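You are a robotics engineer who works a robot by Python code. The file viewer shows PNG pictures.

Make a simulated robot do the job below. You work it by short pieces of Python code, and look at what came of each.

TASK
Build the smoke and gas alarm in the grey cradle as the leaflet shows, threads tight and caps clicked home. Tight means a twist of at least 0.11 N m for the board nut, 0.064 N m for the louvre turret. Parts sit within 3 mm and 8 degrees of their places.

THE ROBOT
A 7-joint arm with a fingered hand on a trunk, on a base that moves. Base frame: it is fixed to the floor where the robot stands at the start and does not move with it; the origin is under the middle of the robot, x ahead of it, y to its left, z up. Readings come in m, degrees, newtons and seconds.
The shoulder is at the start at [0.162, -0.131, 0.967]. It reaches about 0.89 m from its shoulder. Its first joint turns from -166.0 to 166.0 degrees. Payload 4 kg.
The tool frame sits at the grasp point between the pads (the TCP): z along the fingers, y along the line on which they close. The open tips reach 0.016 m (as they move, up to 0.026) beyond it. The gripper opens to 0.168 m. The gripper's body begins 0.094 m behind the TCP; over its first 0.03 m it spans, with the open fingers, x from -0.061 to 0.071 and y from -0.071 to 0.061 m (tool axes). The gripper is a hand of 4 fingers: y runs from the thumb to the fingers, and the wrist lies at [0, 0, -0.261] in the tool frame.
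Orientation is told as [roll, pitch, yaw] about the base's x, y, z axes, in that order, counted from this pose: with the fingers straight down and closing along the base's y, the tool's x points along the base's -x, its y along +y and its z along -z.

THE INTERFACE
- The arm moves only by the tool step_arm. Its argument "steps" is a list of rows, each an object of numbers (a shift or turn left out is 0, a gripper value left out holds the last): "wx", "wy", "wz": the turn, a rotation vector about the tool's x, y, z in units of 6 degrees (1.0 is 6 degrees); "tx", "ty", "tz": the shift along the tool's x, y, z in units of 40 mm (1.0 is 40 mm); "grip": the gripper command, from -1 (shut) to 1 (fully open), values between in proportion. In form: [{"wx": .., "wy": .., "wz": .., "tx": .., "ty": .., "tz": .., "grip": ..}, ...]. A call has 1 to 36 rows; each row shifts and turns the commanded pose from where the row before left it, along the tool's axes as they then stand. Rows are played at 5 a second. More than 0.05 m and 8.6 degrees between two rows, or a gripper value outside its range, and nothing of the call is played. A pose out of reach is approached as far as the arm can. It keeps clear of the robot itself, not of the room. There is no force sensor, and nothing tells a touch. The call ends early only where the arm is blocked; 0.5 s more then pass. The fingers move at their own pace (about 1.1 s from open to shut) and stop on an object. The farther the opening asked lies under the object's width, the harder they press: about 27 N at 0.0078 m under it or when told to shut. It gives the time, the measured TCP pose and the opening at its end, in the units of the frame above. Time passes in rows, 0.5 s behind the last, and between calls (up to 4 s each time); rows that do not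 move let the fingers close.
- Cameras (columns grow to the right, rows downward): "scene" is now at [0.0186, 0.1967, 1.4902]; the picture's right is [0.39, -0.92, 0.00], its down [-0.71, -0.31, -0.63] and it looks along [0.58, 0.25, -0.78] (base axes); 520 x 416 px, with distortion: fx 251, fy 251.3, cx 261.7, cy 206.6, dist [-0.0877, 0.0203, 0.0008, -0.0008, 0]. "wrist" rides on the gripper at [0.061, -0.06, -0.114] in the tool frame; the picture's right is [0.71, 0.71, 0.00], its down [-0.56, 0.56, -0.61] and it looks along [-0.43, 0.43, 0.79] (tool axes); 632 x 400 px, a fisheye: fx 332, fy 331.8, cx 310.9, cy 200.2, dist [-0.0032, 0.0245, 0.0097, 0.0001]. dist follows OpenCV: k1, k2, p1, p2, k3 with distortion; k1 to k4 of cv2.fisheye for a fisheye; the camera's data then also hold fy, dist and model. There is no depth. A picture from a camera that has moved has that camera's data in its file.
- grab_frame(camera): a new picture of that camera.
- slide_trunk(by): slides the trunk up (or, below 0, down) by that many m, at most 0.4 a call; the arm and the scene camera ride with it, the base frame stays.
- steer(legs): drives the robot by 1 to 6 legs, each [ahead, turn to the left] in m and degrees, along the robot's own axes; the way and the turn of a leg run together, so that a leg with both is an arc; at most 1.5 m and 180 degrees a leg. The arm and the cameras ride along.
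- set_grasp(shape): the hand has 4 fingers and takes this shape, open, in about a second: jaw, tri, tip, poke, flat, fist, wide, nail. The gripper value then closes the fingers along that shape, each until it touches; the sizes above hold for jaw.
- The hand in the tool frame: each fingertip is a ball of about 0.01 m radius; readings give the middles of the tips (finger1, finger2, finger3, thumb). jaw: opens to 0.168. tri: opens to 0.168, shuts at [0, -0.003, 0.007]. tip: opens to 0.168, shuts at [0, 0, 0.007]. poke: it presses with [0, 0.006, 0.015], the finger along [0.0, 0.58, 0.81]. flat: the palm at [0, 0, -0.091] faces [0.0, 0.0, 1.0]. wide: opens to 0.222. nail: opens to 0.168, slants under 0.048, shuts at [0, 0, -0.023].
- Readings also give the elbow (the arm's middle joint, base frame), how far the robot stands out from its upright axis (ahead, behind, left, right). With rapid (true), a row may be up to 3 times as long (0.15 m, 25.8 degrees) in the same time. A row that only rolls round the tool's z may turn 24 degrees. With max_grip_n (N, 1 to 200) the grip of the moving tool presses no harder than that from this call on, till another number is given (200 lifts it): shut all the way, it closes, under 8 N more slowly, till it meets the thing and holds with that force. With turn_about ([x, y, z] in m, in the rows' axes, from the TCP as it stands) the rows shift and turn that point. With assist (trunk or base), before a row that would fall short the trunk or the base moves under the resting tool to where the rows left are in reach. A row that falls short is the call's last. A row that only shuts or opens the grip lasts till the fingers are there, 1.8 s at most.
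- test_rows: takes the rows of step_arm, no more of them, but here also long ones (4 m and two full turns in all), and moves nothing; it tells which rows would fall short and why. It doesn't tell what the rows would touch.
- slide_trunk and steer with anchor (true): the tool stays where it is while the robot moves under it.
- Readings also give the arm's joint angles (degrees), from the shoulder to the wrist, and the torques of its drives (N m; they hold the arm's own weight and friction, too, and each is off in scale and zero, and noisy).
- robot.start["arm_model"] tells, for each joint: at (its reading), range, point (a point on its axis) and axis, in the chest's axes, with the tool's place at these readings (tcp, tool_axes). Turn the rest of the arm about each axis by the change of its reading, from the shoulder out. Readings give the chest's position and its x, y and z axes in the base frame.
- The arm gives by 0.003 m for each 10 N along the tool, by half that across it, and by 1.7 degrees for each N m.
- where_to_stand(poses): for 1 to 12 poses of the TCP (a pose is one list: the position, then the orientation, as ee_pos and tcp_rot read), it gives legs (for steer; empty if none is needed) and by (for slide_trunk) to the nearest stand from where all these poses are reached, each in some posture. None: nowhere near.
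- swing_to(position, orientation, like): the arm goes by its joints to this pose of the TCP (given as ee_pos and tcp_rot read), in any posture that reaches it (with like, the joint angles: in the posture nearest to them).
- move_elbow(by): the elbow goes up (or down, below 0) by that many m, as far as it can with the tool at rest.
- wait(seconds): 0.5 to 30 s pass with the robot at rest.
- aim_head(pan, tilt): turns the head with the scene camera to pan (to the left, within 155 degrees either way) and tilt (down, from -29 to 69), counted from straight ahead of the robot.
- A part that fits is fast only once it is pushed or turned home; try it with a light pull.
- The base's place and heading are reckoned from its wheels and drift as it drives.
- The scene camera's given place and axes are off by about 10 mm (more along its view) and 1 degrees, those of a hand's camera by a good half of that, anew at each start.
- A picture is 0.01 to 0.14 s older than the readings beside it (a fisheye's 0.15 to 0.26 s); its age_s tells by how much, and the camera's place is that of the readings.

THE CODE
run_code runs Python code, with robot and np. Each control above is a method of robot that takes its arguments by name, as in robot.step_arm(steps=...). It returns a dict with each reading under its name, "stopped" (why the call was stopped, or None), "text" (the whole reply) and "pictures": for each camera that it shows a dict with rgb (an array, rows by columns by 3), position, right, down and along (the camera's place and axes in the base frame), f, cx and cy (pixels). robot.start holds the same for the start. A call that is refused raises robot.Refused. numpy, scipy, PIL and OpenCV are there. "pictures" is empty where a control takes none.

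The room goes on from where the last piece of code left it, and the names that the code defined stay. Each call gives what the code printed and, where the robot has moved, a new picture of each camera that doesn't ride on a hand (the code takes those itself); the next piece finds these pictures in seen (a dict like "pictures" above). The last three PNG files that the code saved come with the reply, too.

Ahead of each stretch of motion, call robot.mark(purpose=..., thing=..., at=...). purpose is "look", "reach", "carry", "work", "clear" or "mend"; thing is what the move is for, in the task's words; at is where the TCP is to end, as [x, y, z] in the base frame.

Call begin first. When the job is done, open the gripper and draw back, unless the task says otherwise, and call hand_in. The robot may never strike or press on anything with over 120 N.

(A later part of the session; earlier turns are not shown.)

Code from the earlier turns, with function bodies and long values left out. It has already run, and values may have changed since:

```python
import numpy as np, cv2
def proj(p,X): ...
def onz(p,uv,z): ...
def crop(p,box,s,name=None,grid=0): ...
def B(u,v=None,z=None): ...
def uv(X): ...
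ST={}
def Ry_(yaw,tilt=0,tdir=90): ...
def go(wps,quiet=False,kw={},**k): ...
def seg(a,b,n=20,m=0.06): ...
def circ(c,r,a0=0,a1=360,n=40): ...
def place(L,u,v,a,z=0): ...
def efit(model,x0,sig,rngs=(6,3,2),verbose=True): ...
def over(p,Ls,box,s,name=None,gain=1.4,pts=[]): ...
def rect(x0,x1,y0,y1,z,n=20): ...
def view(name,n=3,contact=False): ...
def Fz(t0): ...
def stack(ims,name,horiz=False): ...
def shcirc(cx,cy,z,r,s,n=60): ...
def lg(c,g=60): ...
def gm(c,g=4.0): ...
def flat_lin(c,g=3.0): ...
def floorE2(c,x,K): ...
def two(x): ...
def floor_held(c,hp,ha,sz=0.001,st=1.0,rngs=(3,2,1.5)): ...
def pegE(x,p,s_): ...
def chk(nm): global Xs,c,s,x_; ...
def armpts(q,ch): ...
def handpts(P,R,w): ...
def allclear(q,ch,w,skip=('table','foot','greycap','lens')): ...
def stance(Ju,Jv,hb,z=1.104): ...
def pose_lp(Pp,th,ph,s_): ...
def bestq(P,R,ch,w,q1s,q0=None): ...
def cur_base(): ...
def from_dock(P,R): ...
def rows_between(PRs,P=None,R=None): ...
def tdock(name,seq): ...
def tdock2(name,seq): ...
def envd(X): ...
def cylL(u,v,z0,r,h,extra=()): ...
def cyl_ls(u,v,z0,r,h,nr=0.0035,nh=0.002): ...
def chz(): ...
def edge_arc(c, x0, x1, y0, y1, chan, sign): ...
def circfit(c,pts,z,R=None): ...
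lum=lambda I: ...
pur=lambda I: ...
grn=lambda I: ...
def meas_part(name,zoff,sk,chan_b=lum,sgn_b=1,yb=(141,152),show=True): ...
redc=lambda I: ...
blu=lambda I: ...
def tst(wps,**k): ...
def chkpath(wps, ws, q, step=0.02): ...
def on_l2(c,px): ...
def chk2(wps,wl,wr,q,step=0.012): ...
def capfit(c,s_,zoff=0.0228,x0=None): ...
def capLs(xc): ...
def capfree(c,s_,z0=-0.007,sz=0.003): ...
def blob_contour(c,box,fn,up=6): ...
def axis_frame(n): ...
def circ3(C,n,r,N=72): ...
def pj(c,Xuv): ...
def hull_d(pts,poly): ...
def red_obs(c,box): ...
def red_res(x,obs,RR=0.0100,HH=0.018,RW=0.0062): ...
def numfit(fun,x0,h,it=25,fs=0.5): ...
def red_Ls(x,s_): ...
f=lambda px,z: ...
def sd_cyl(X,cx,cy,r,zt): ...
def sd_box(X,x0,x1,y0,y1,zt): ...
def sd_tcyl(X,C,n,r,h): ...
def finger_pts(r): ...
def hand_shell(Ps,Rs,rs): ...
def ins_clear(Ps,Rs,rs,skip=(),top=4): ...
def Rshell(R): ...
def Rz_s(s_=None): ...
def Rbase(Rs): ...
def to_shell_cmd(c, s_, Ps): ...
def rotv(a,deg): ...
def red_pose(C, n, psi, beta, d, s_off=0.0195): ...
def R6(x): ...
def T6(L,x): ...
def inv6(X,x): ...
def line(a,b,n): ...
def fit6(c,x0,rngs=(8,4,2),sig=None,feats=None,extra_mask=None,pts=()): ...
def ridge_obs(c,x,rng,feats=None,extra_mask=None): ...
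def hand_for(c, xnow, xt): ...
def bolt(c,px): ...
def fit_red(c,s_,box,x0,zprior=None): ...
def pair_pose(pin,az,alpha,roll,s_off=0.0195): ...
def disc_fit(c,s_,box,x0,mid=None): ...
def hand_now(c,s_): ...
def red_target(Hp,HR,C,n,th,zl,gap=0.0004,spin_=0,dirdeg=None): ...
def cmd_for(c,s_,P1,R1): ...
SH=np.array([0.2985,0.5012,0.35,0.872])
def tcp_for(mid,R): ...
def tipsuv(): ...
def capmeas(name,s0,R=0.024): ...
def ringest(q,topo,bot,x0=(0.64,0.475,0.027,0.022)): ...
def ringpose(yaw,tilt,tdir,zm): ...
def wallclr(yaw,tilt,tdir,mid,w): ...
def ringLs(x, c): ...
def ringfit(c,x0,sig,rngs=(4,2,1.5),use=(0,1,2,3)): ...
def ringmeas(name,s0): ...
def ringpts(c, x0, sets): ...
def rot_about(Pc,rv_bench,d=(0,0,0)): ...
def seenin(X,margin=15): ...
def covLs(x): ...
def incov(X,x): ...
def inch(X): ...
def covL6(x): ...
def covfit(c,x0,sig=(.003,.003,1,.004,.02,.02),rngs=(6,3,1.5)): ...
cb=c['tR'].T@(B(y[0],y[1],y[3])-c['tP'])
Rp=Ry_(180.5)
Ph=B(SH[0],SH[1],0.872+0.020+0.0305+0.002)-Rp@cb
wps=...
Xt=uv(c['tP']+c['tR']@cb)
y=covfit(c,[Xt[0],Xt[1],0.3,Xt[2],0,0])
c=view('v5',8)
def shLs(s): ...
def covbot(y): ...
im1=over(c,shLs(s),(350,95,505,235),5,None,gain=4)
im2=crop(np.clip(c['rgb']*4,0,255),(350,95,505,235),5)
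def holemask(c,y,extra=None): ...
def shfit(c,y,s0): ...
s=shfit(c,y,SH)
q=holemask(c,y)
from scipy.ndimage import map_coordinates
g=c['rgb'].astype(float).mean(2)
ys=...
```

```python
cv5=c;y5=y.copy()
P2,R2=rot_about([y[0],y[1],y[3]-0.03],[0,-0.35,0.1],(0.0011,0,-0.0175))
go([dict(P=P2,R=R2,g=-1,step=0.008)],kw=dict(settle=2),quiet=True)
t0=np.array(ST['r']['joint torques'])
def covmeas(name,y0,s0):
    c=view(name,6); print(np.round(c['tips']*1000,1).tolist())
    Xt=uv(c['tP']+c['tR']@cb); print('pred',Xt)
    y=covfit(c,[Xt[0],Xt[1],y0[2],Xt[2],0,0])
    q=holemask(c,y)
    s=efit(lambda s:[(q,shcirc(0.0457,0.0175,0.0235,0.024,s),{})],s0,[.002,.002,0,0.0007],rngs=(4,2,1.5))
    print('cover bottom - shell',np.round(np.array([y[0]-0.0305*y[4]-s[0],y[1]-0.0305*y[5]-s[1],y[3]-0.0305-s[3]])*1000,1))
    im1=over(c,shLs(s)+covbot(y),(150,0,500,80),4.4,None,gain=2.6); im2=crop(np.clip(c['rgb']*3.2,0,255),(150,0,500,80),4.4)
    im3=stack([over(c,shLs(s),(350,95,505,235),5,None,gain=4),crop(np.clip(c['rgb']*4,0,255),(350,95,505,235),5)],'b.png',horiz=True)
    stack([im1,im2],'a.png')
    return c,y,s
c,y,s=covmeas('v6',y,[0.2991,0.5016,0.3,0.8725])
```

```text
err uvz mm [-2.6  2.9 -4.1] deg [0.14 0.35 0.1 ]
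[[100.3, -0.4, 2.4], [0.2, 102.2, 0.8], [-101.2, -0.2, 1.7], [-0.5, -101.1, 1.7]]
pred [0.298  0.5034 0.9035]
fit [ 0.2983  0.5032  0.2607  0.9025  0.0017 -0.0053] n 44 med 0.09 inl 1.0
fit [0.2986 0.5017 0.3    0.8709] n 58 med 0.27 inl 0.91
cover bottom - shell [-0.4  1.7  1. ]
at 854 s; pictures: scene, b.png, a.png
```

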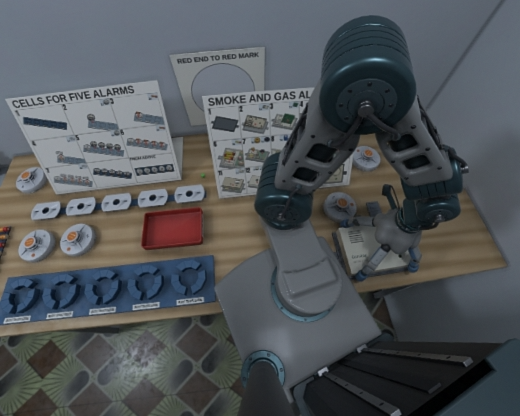

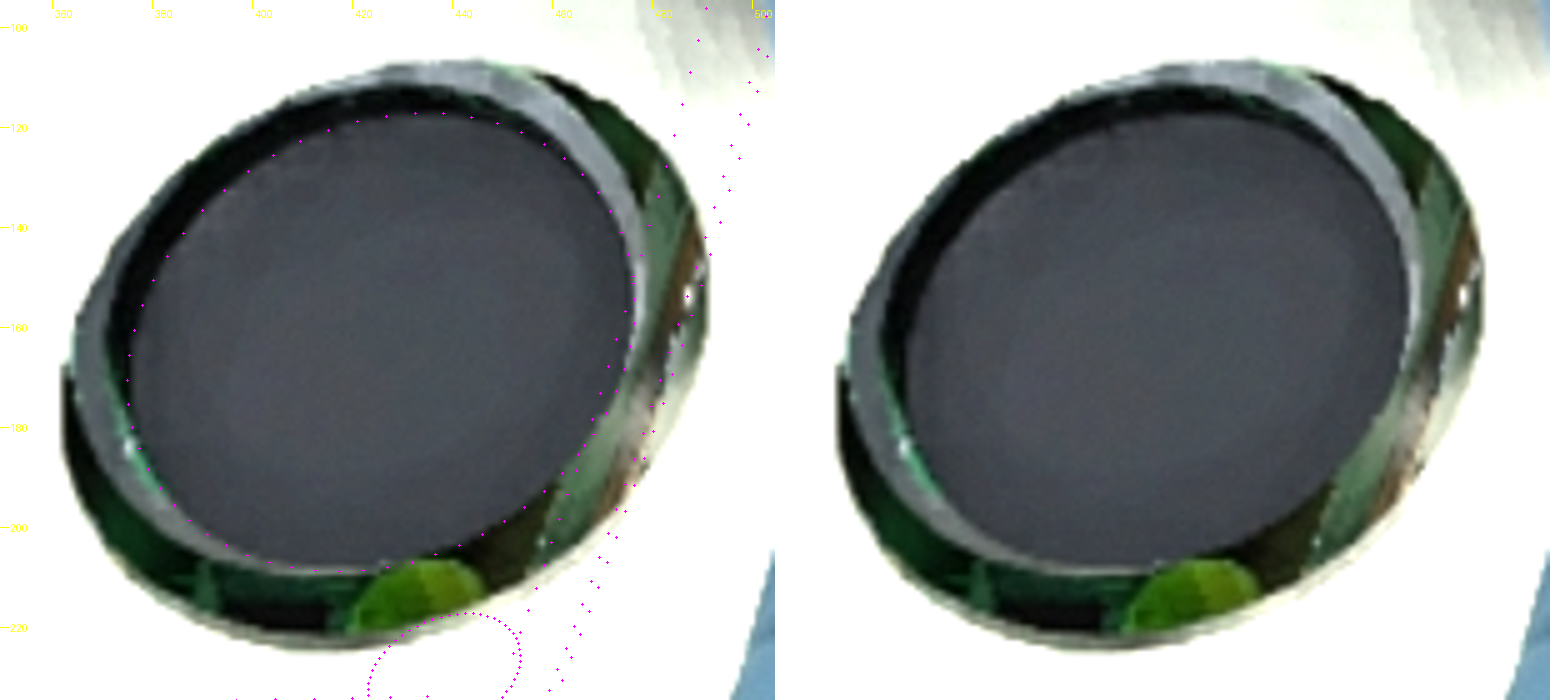

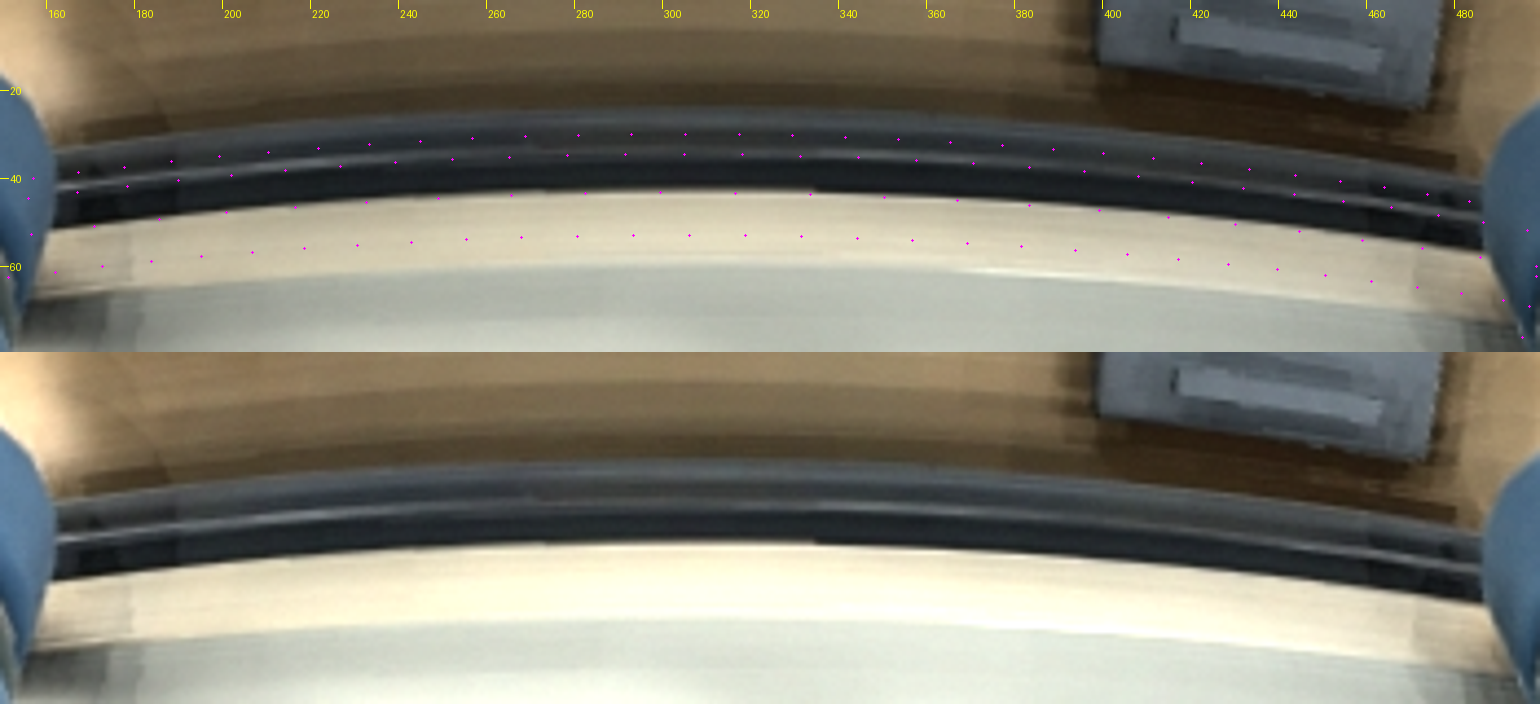

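```python
print(chz())
P2,R2=rot_about([y[0],y[1],y[3]-0.03],[-0.15,-0.1,0],(0.0006,-0.0016,0.0003))
go([dict(P=P2,R=R2,g=-1,step=0.002)],kw=dict(settle=2),quiet=True)
print('Fz',Fz(t0),chz())
c,y,s=covmeas('v7',y,s)
```

```text
1.1067
  err uvz mm [ 0.  2. -4.] deg [ 0.23 -0.04 -0.1 ]
Fz [-1.1 -0.  -1.5] 1.1067
[[100.3, -0.4, 2.4], [0.2, 102.2, 0.8], [-101.2, -0.2, 1.7], [-0.5, -101.1, 1.7]]
pred [0.2998 0.5015 0.9036]
fit [ 0.3     0.5013 -0.0559  0.9026  0.0024 -0.0107] n 45 med 0.21 inl 0.98
fit [0.3    0.5007 0.3    0.8701] n 49 med 0.3 inl 0.86
cover bottom - shell [-0.   0.9  2. ]
at 855 s; pictures: scene, b.png, a.png
```

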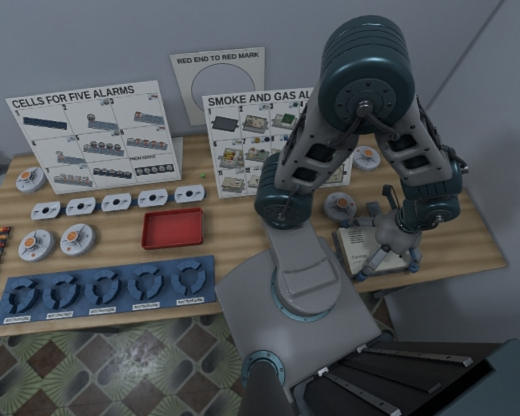

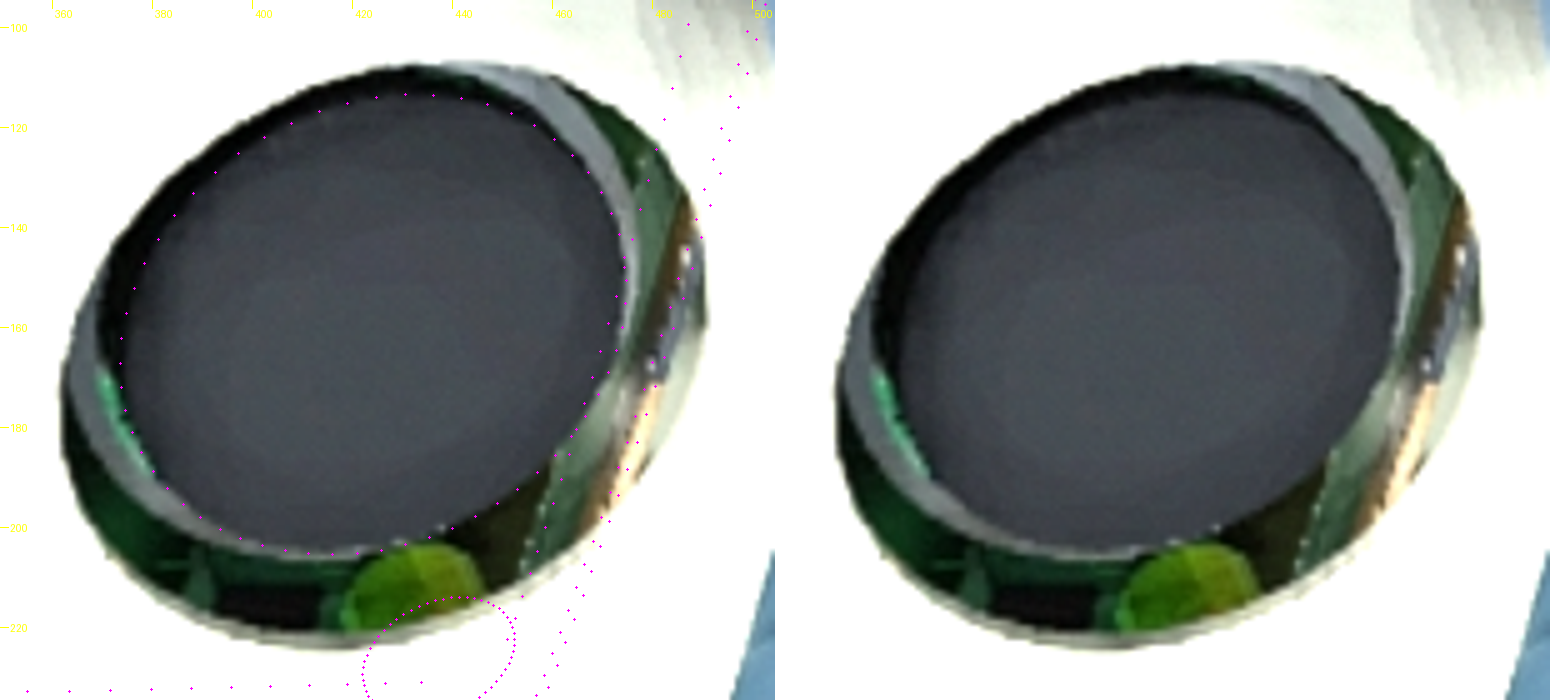

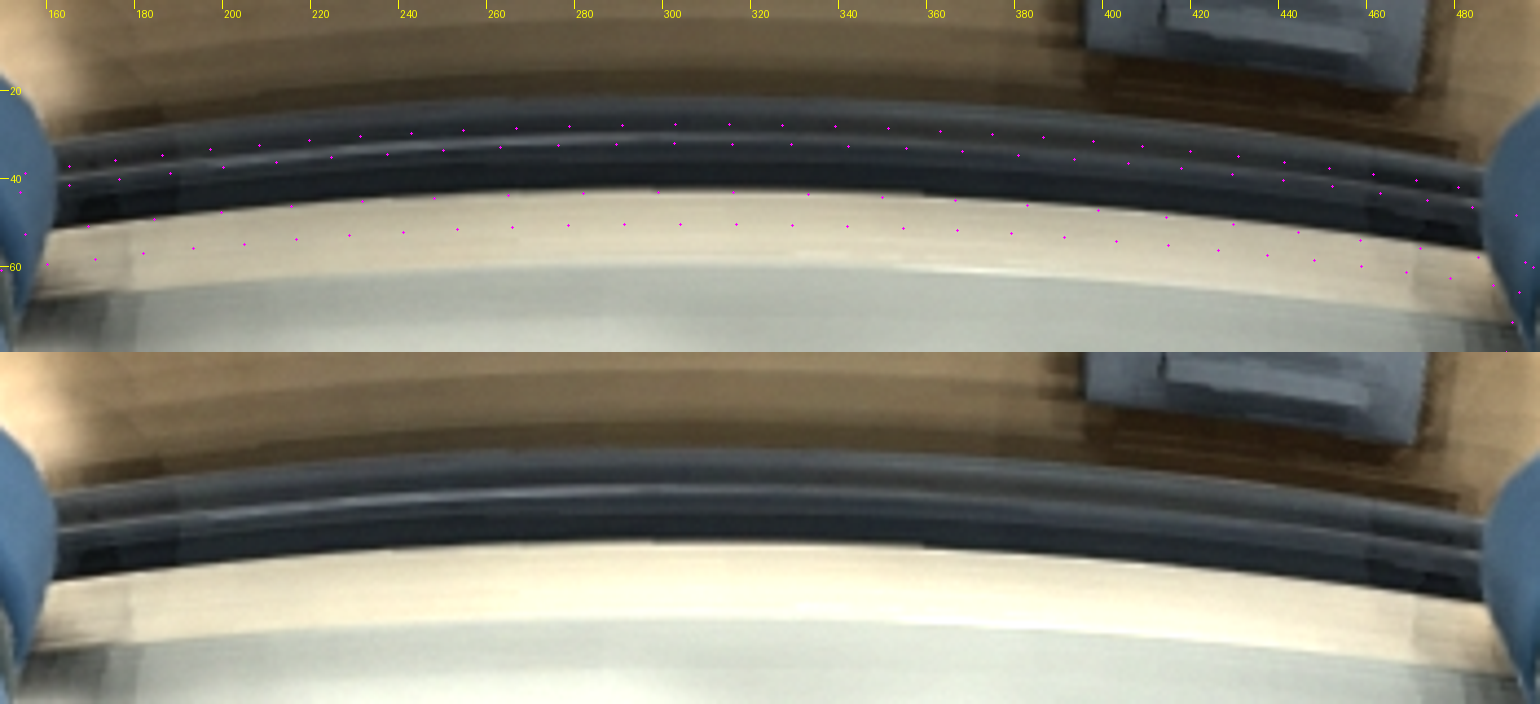

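```python
t0=np.array(ST['r']['joint torques'])
P2,R2=rot_about([y[0],y[1],y[3]-0.03],[-0.2,0,0.15],(0,-0.0003,-0.006))
go([dict(P=P2,R=R2,g=-1,step=0.002)],kw=dict(settle=2),quiet=True)
print('Fz',Fz(t0),chz())
c,y,s=covmeas('v8',y,s)
```

```text
err uvz mm [0.4 1.1 1.4] deg [ 0.99  0.24 -0.35]
Fz [-1.7 -0.6  8.7] 1.1068
[[100.3, -0.4, 2.4], [0.2, 102.2, 0.8], [-100.4, -0.1, 1.0], [-0.1, -101.5, 1.1]]
pred [0.2998 0.5004 0.9022]
fit [ 0.2998  0.5004  0.1702  0.902   0.0007 -0.0182] n 41 med 0.24 inl 0.98
fit [0.2994 0.5011 0.3    0.8717] n 57 med 0.21 inl 0.89
cover bottom - shell [ 0.4 -0.2 -0.2]
at 857 s; pictures: scene, b.png, a.png
```

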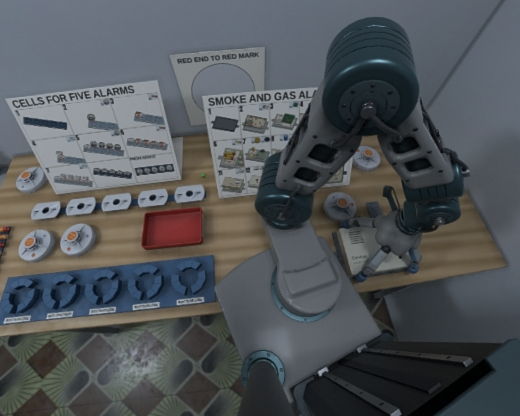

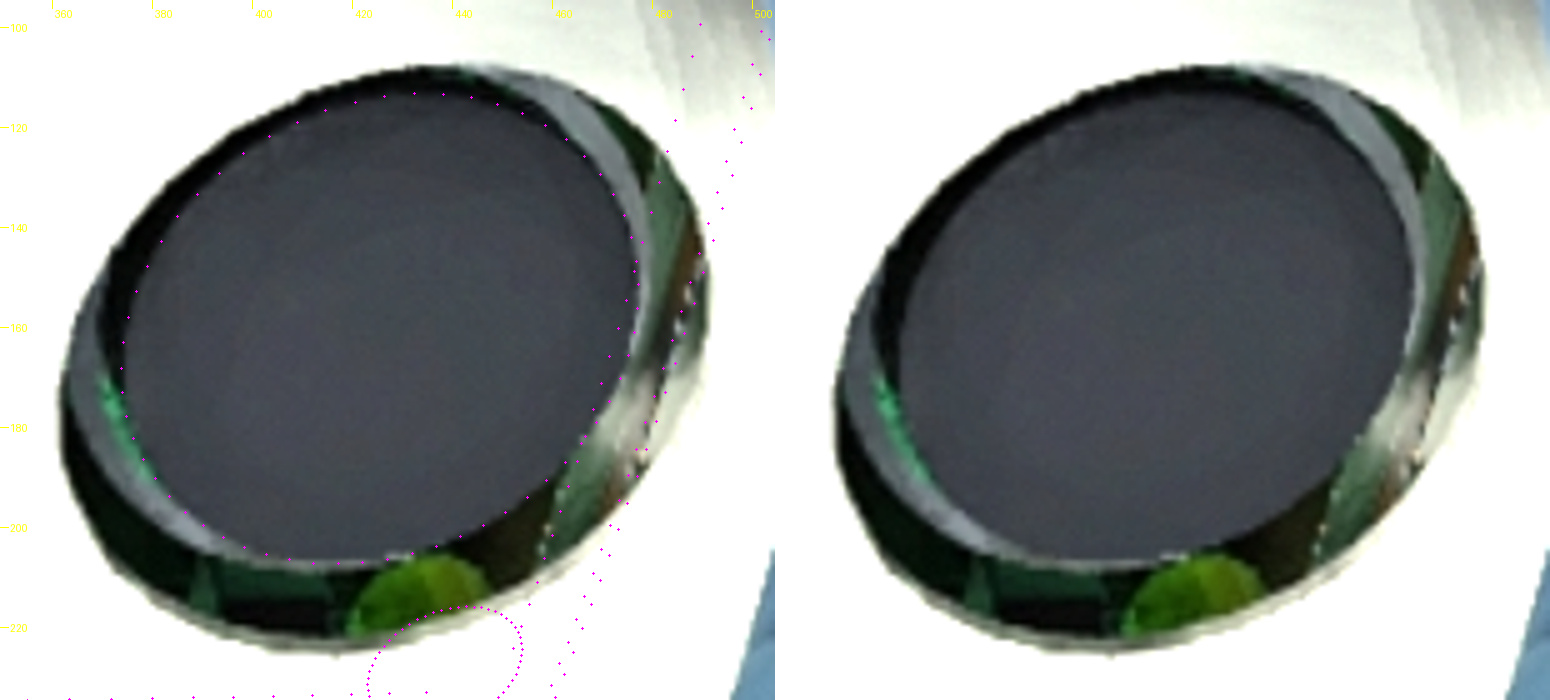

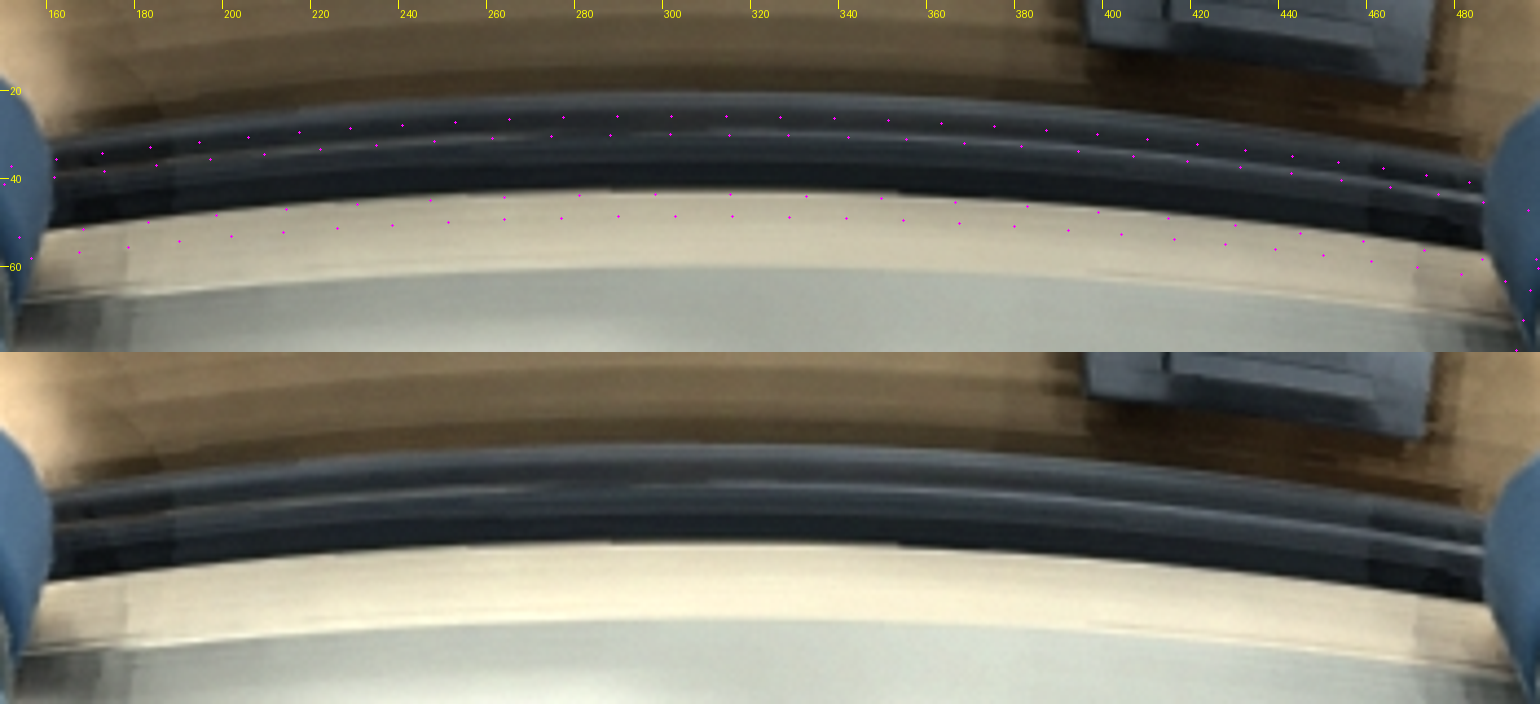

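```python
P1=ST['cP']+B(0,0.0003,0.0022); P2=ST['cP']+B(-0.0002,0.0016,0.0018); P3=ST['cP']+B(-0.0002,0.0014,-0.0005)
go([dict(P=P1,R=ST['cR'],g=-1,step=0.002),dict(P=P2,R=ST['cR'],g=-1,step=0.0008),dict(P=P3,R=ST['cR'],g=-1,step=0.0015)],kw=dict(settle=2),quiet=True)
print('Fz',Fz(t0),chz())
c,y,s=covmeas('v9',y,s)
```

```text
err uvz mm [0.5 0.1 1.8] deg [ 0.99  0.24 -0.35]
Fz [-2.1 -2.7  9.3] 1.1061
[[100.3, -0.4, 2.4], [0.2, 102.2, 0.8], [-101.7, 0.2, 1.4], [-0.1, -101.5, 1.1]]
pred [0.2997 0.5014 0.9019]
fit [ 0.2996  0.5013  0.232   0.9018 -0.0029 -0.0194] n 43 med 0.12 inl 0.93
fit [0.2992 0.5018 0.3    0.8717] n 56 med 0.25 inl 0.89
cover bottom - shell [ 0.5  0.  -0.4]
at 859 s; pictures: scene, b.png, a.png
```

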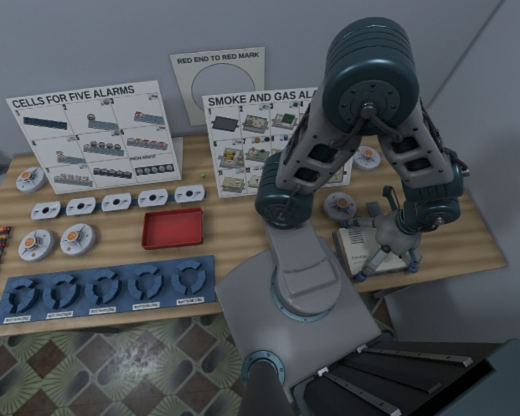

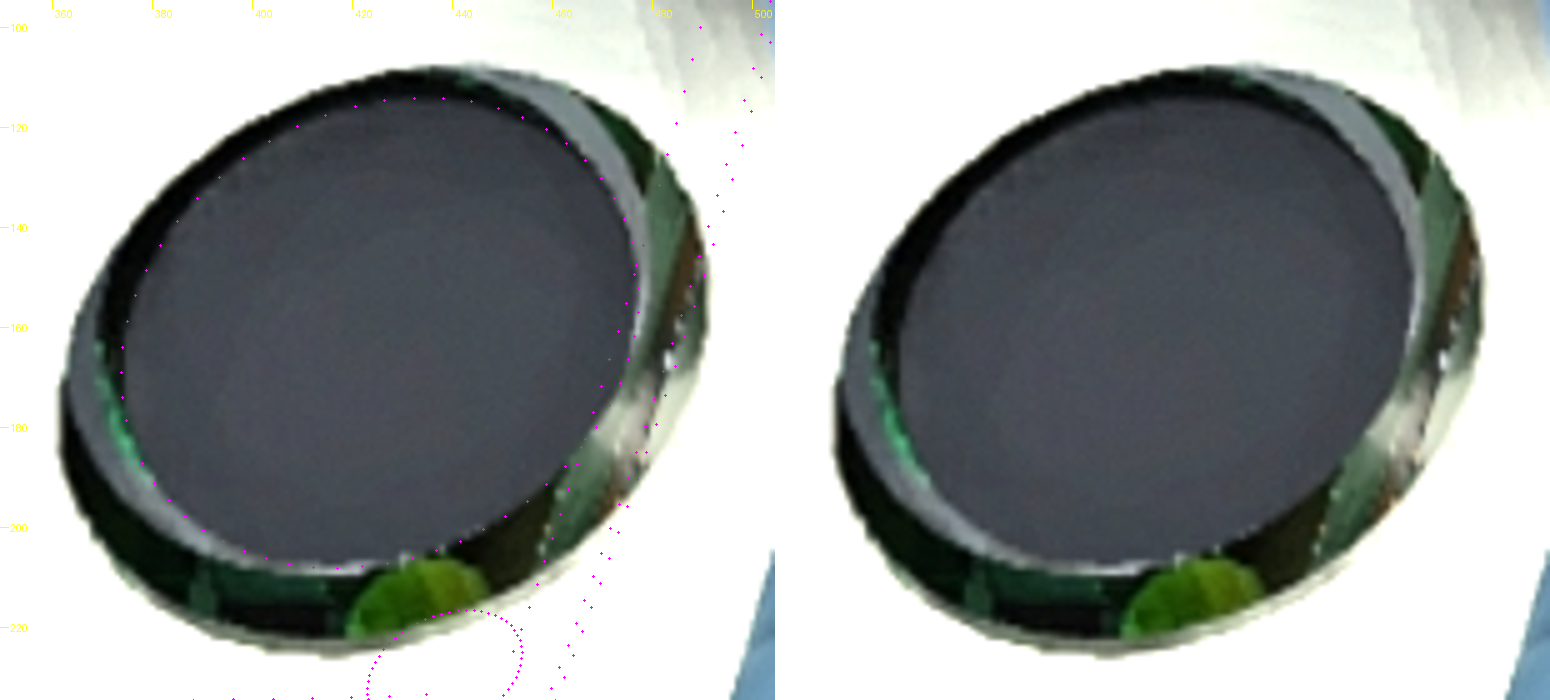

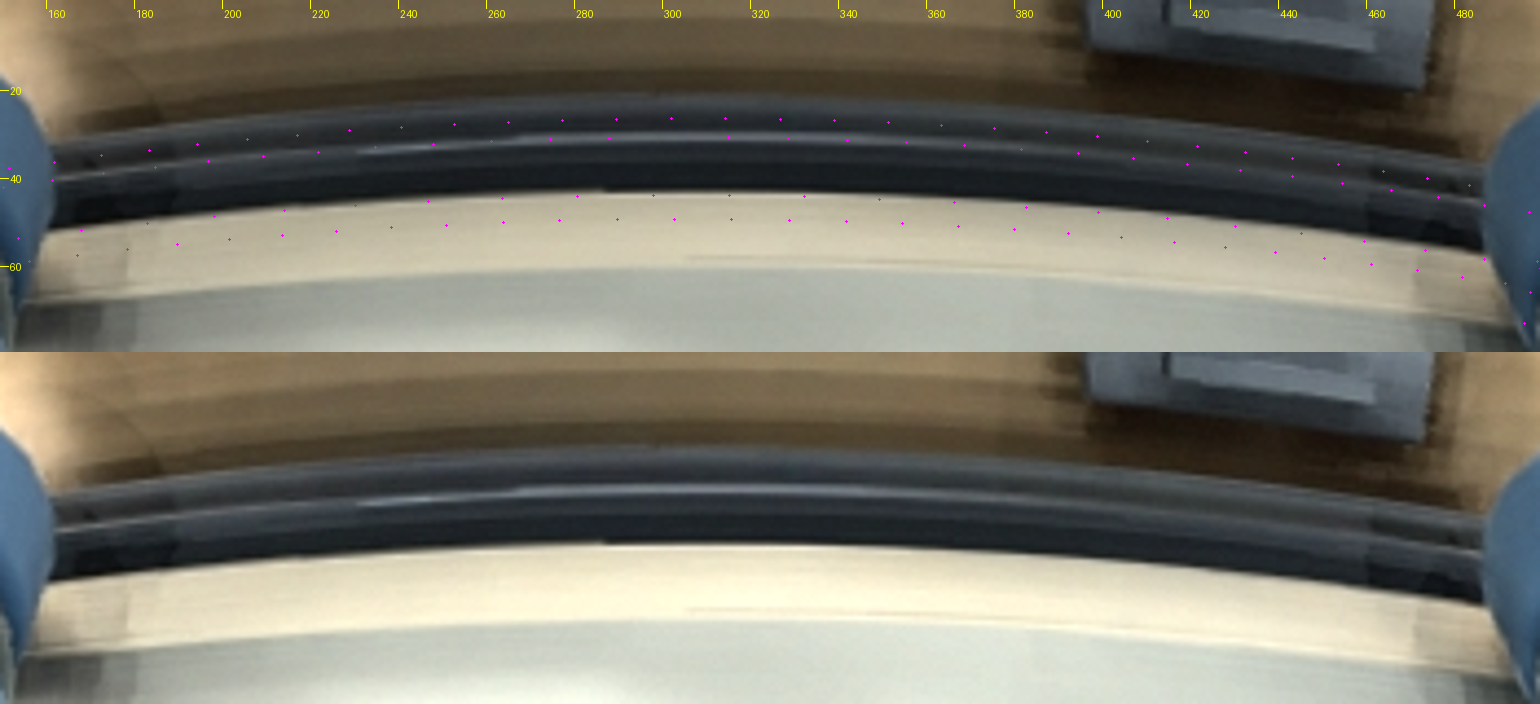

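```python
Pc=uv(ST['P'])
P1,R1=rot_about(Pc,[0.9,0,0],(0,0.0003,0.0035))
P2=P1+B(-0.0003,0.0020,0)
go([dict(P=P1,R=R1,g=-1,step=0.002),dict(P=P2,R=R1,g=-1,step=0.001)],kw=dict(settle=2),quiet=True)
print('Fz',Fz(t0),chz())
c,y,s=covmeas('v10',y,s)
```

```text
err uvz mm [ 0.5 -1.3 -3.7] deg [-0.12  0.03 -0.35]
Fz [-0.2 -4.2 -0.3] 1.106
[[99.8, 0.1, 1.6], [0.2, 102.2, 0.8], [-101.7, 0.2, 1.4], [-0.3, -101.3, 1.7]]
pred [0.2989 0.5027 0.9008]
fit [ 0.2993  0.5022  0.0119  0.8995 -0.0056 -0.0077] n 39 med 0.14 inl 0.97
fit [0.2986 0.5012 0.3    0.871 ] n 52 med 0.29 inl 0.88
cover bottom - shell [ 0.9  1.2 -2. ]
at 862 s; pictures: scene, b.png, a.png
```

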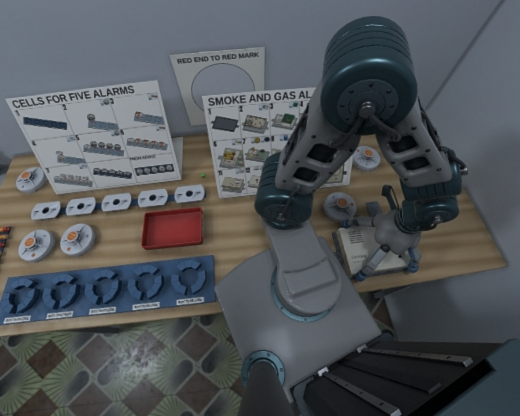

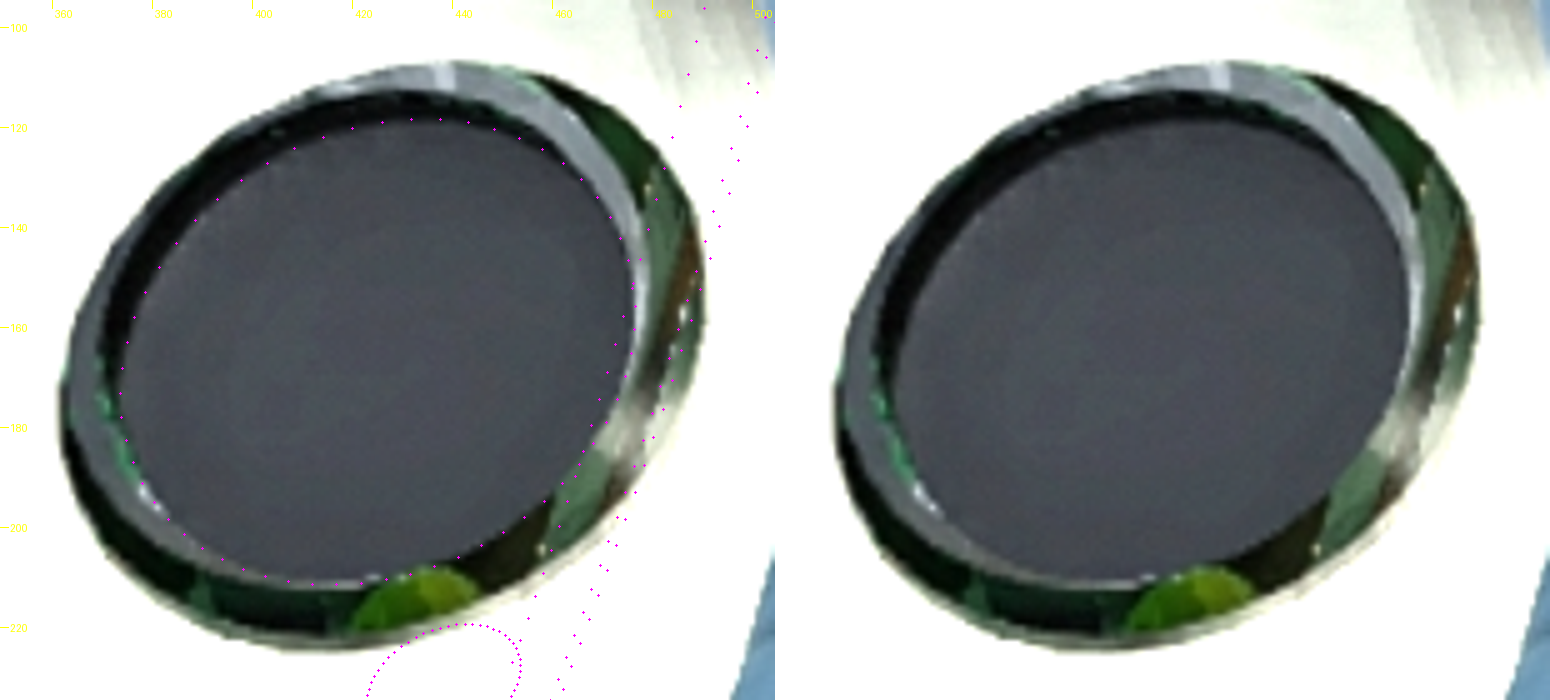

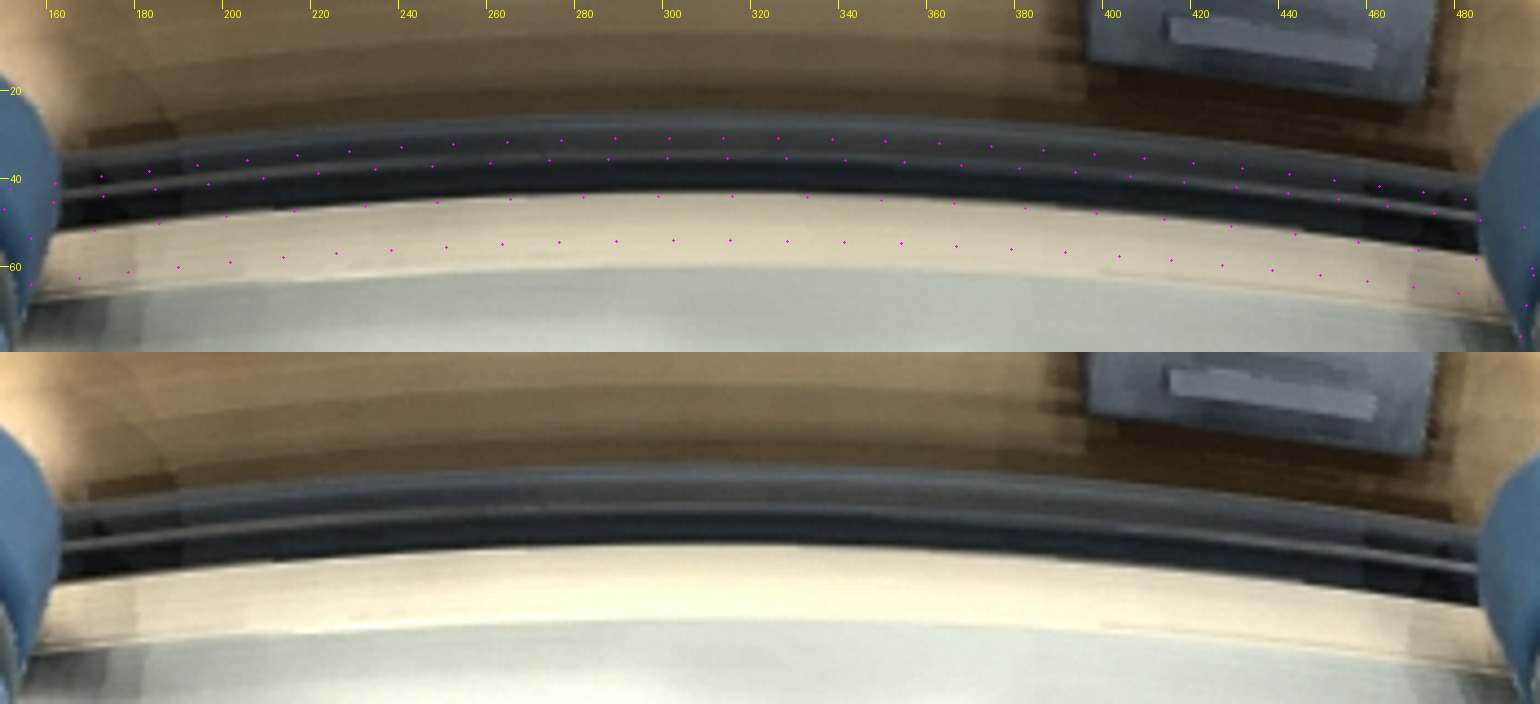

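```python
P2,R2=rot_about([y[0],y[1],y[3]-0.03],[-0.6,0.1,0.1],(0,-0.0016,-0.007))
robot.mark(purpose='work',thing='cover',at=[float(v) for v in P2])
go([dict(P=P2,R=R2,g=-1,step=0.0025)],kw=dict(settle=2),quiet=True)
print('Fz',Fz(t0),chz())
c,y,s=covmeas('v11',y,s)
```

```text
err uvz mm [-0.1  0.1  0.8] deg [ 0.05  0.07 -0.55]
Fz [-1.9 -3.3  9.4] 1.1061
[[100.5, 0.2, 2.6], [0.2, 102.2, 0.8], [-101.7, 0.2, 1.4], [0.3, -101.7, 1.4]]
pred [0.2992 0.5025 0.8983]
fit [ 0.2993  0.5022  0.258   0.8978  0.0027 -0.0044] n 36 med 0.14 inl 1.0
fit [0.2991 0.5016 0.3    0.8715] n 53 med 0.24 inl 0.92
cover bottom - shell [ 0.1  0.7 -4.2]
at 864 s; pictures: scene, b.png, a.png
```

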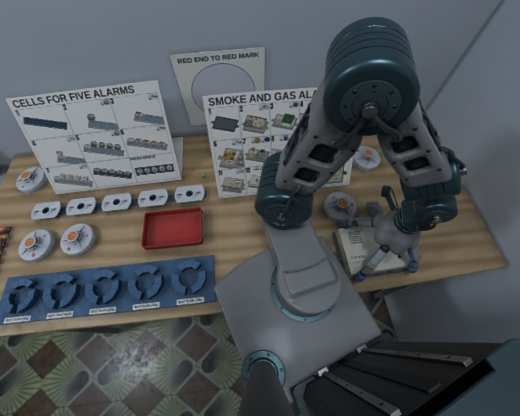

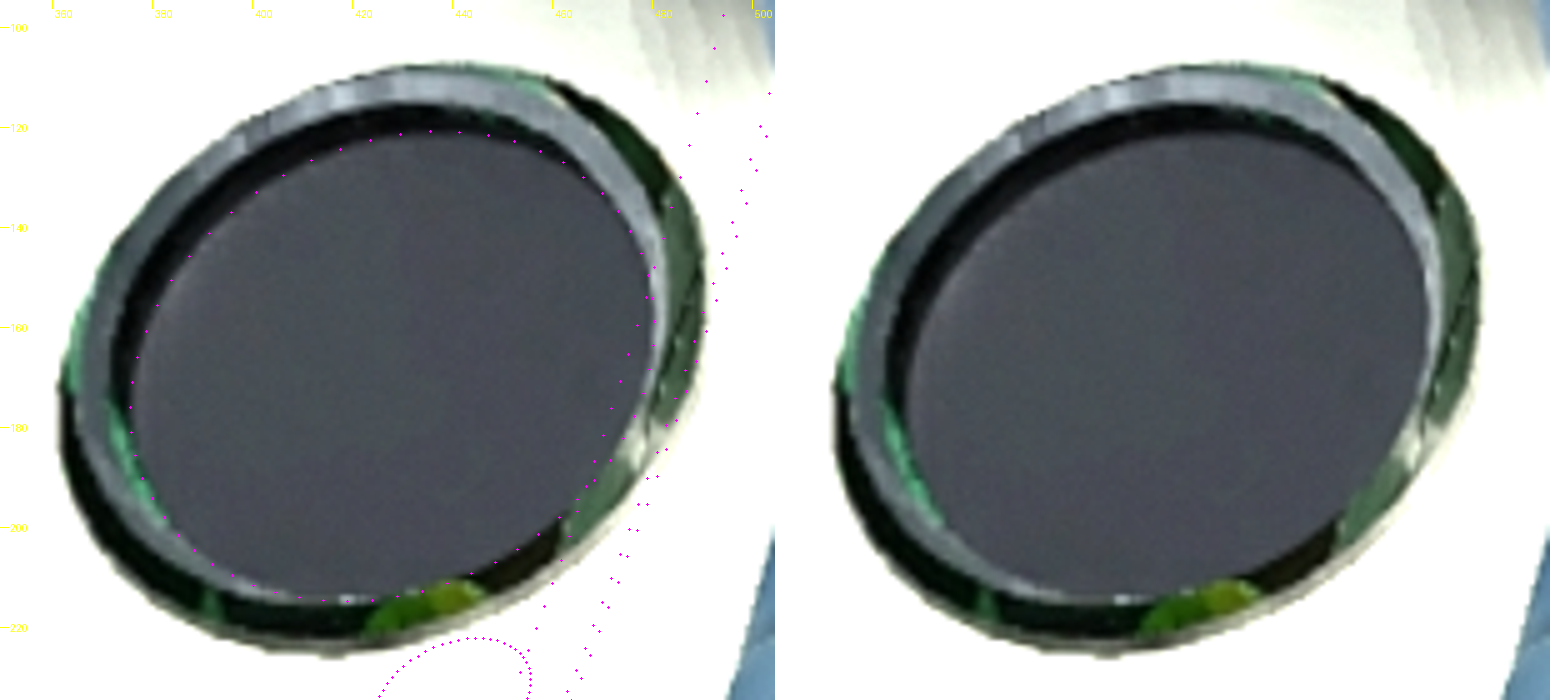

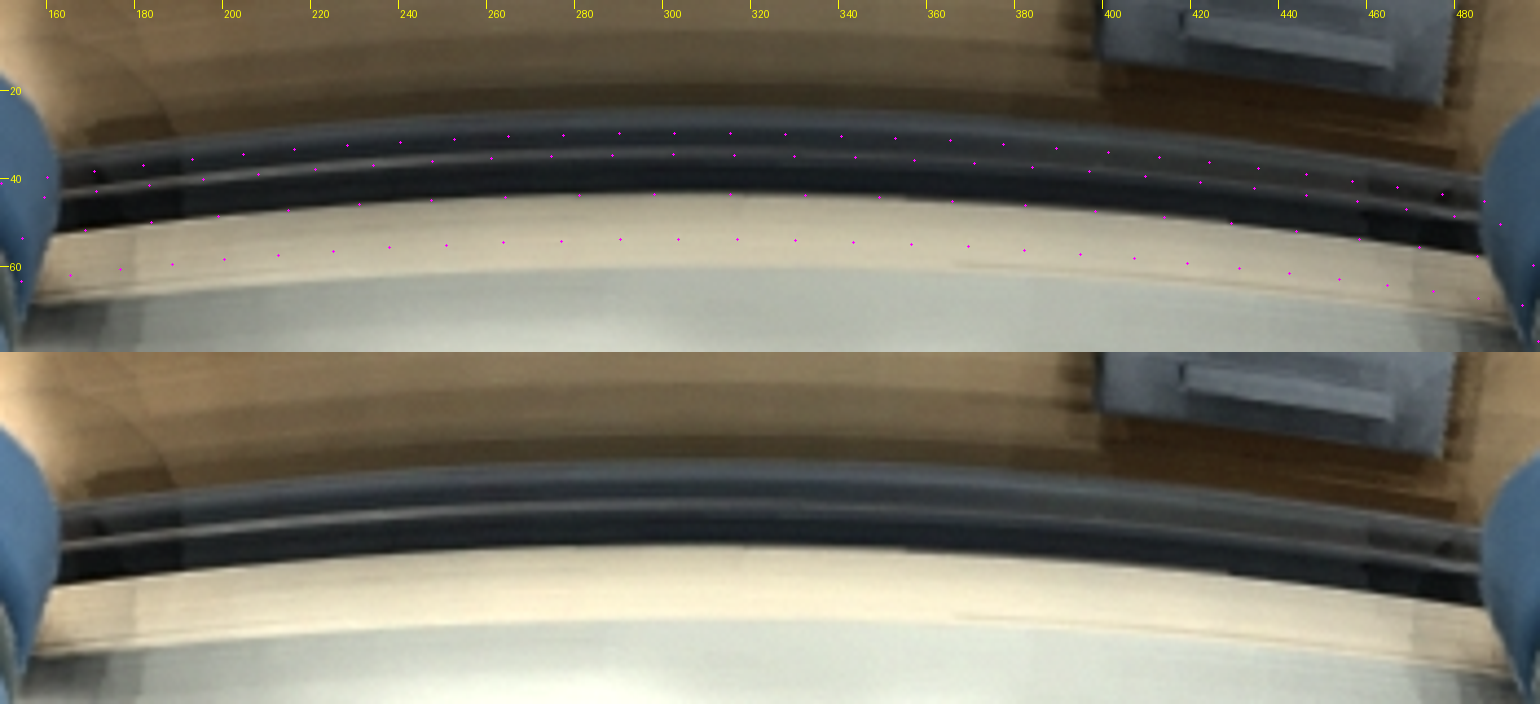

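```python
cv11=c
P2=ST['cP']+B(0,-0.0005,-0.009)
go([dict(P=P2,R=ST['cR'],g=-1,step=0.003)],kw=dict(settle=2,max_grip_n=22),quiet=True)
print('Fz',Fz(t0),chz())
c,y,s=covmeas('v12',y,s)
```

```text
err uvz mm [0.  0.9 9.1] deg [-0.09 -0.08 -0.35]
Fz [-4.6 -0.5 32.5] 1.1059
[[99.7, 0.0, 2.4], [0.2, 102.2, 0.8], [-101.7, 0.2, 1.4], [0.3, -101.7, 1.4]]
pred [0.2986 0.5021 0.8973]
fit [ 0.2981  0.502   0.1356  0.8977 -0.0014 -0.0062] n 39 med 0.12 inl 0.97
fit [0.2981 0.5013 0.3    0.8715] n 53 med 0.37 inl 0.85
cover bottom - shell [ 0.   0.9 -4.3]
at 865 s; pictures: scene, b.png, a.png
```

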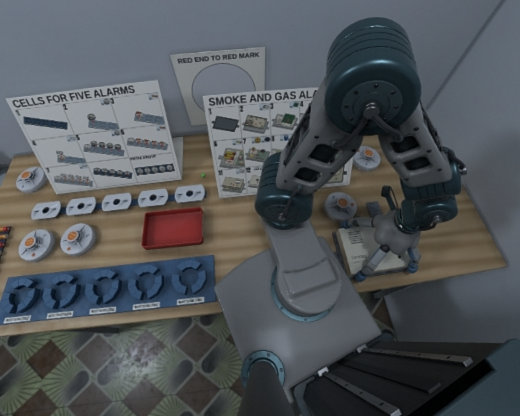

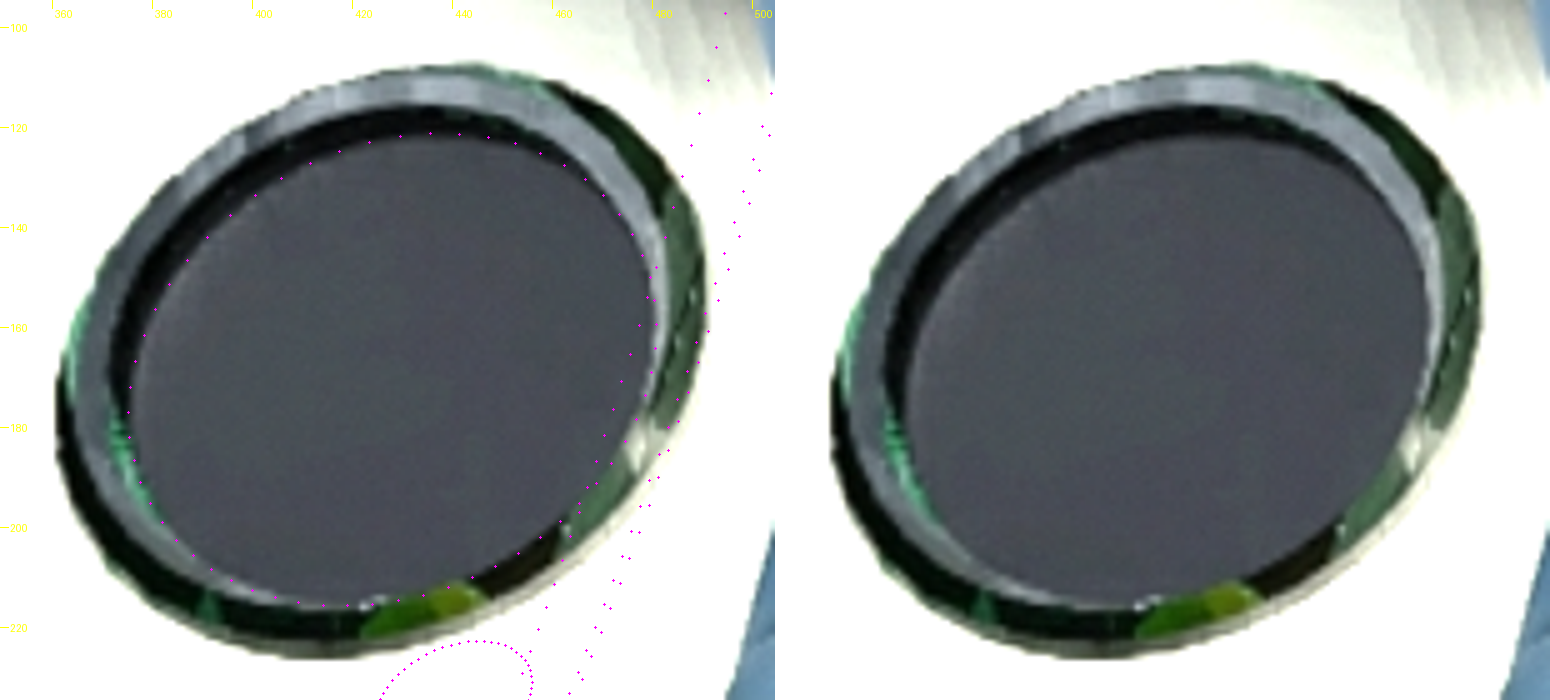

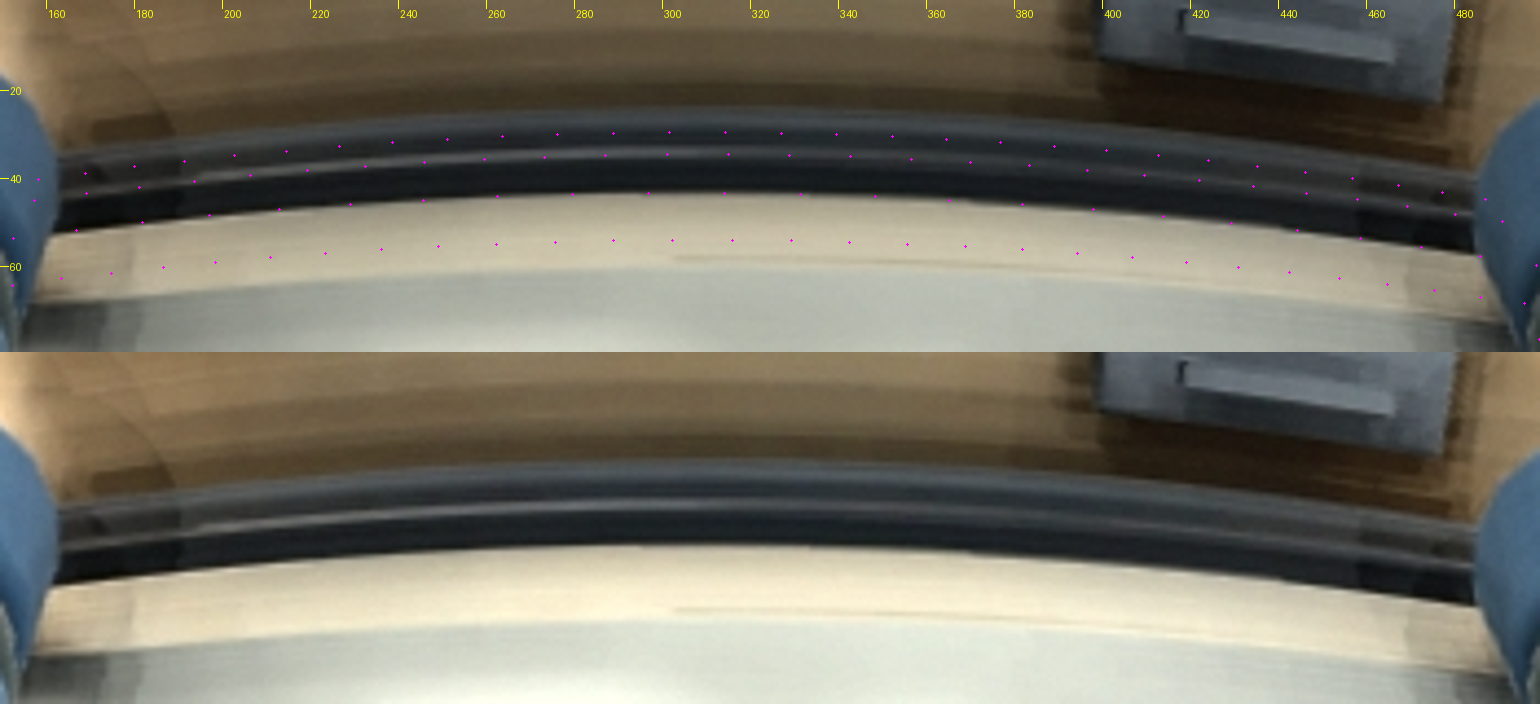

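```python
cv12=c
P2=ST['cP']+B(0,0,0.0155)
go([dict(P=P2,R=ST['cR'],g=-1,step=0.005)],kw=dict(settle=2),quiet=True)
print('Fz',Fz(t0),chz())
c,y,s=covmeas('v13',y,s)
```

```text
err uvz mm [-0.9  1.7 -3.8] deg [ 0.05  0.21 -0.45]
Fz [ 0.5 -1.1 -1.8] 1.1062
[[99.2, 0.0, 2.7], [-0.1, 100.8, 1.2], [-100.5, -0.4, 2.9], [0.3, -100.0, 1.5]]
pred [0.2983 0.5026 0.9003]
fit [ 0.2984  0.5022  0.0981  0.8983 -0.0024 -0.0033] n 45 med 0.16 inl 0.98
fit [0.2983 0.5015 0.3    0.8719] n 52 med 0.26 inl 0.9
cover bottom - shell [ 0.1  0.8 -4.1]
at 867 s; pictures: scene, b.png, a.png
```

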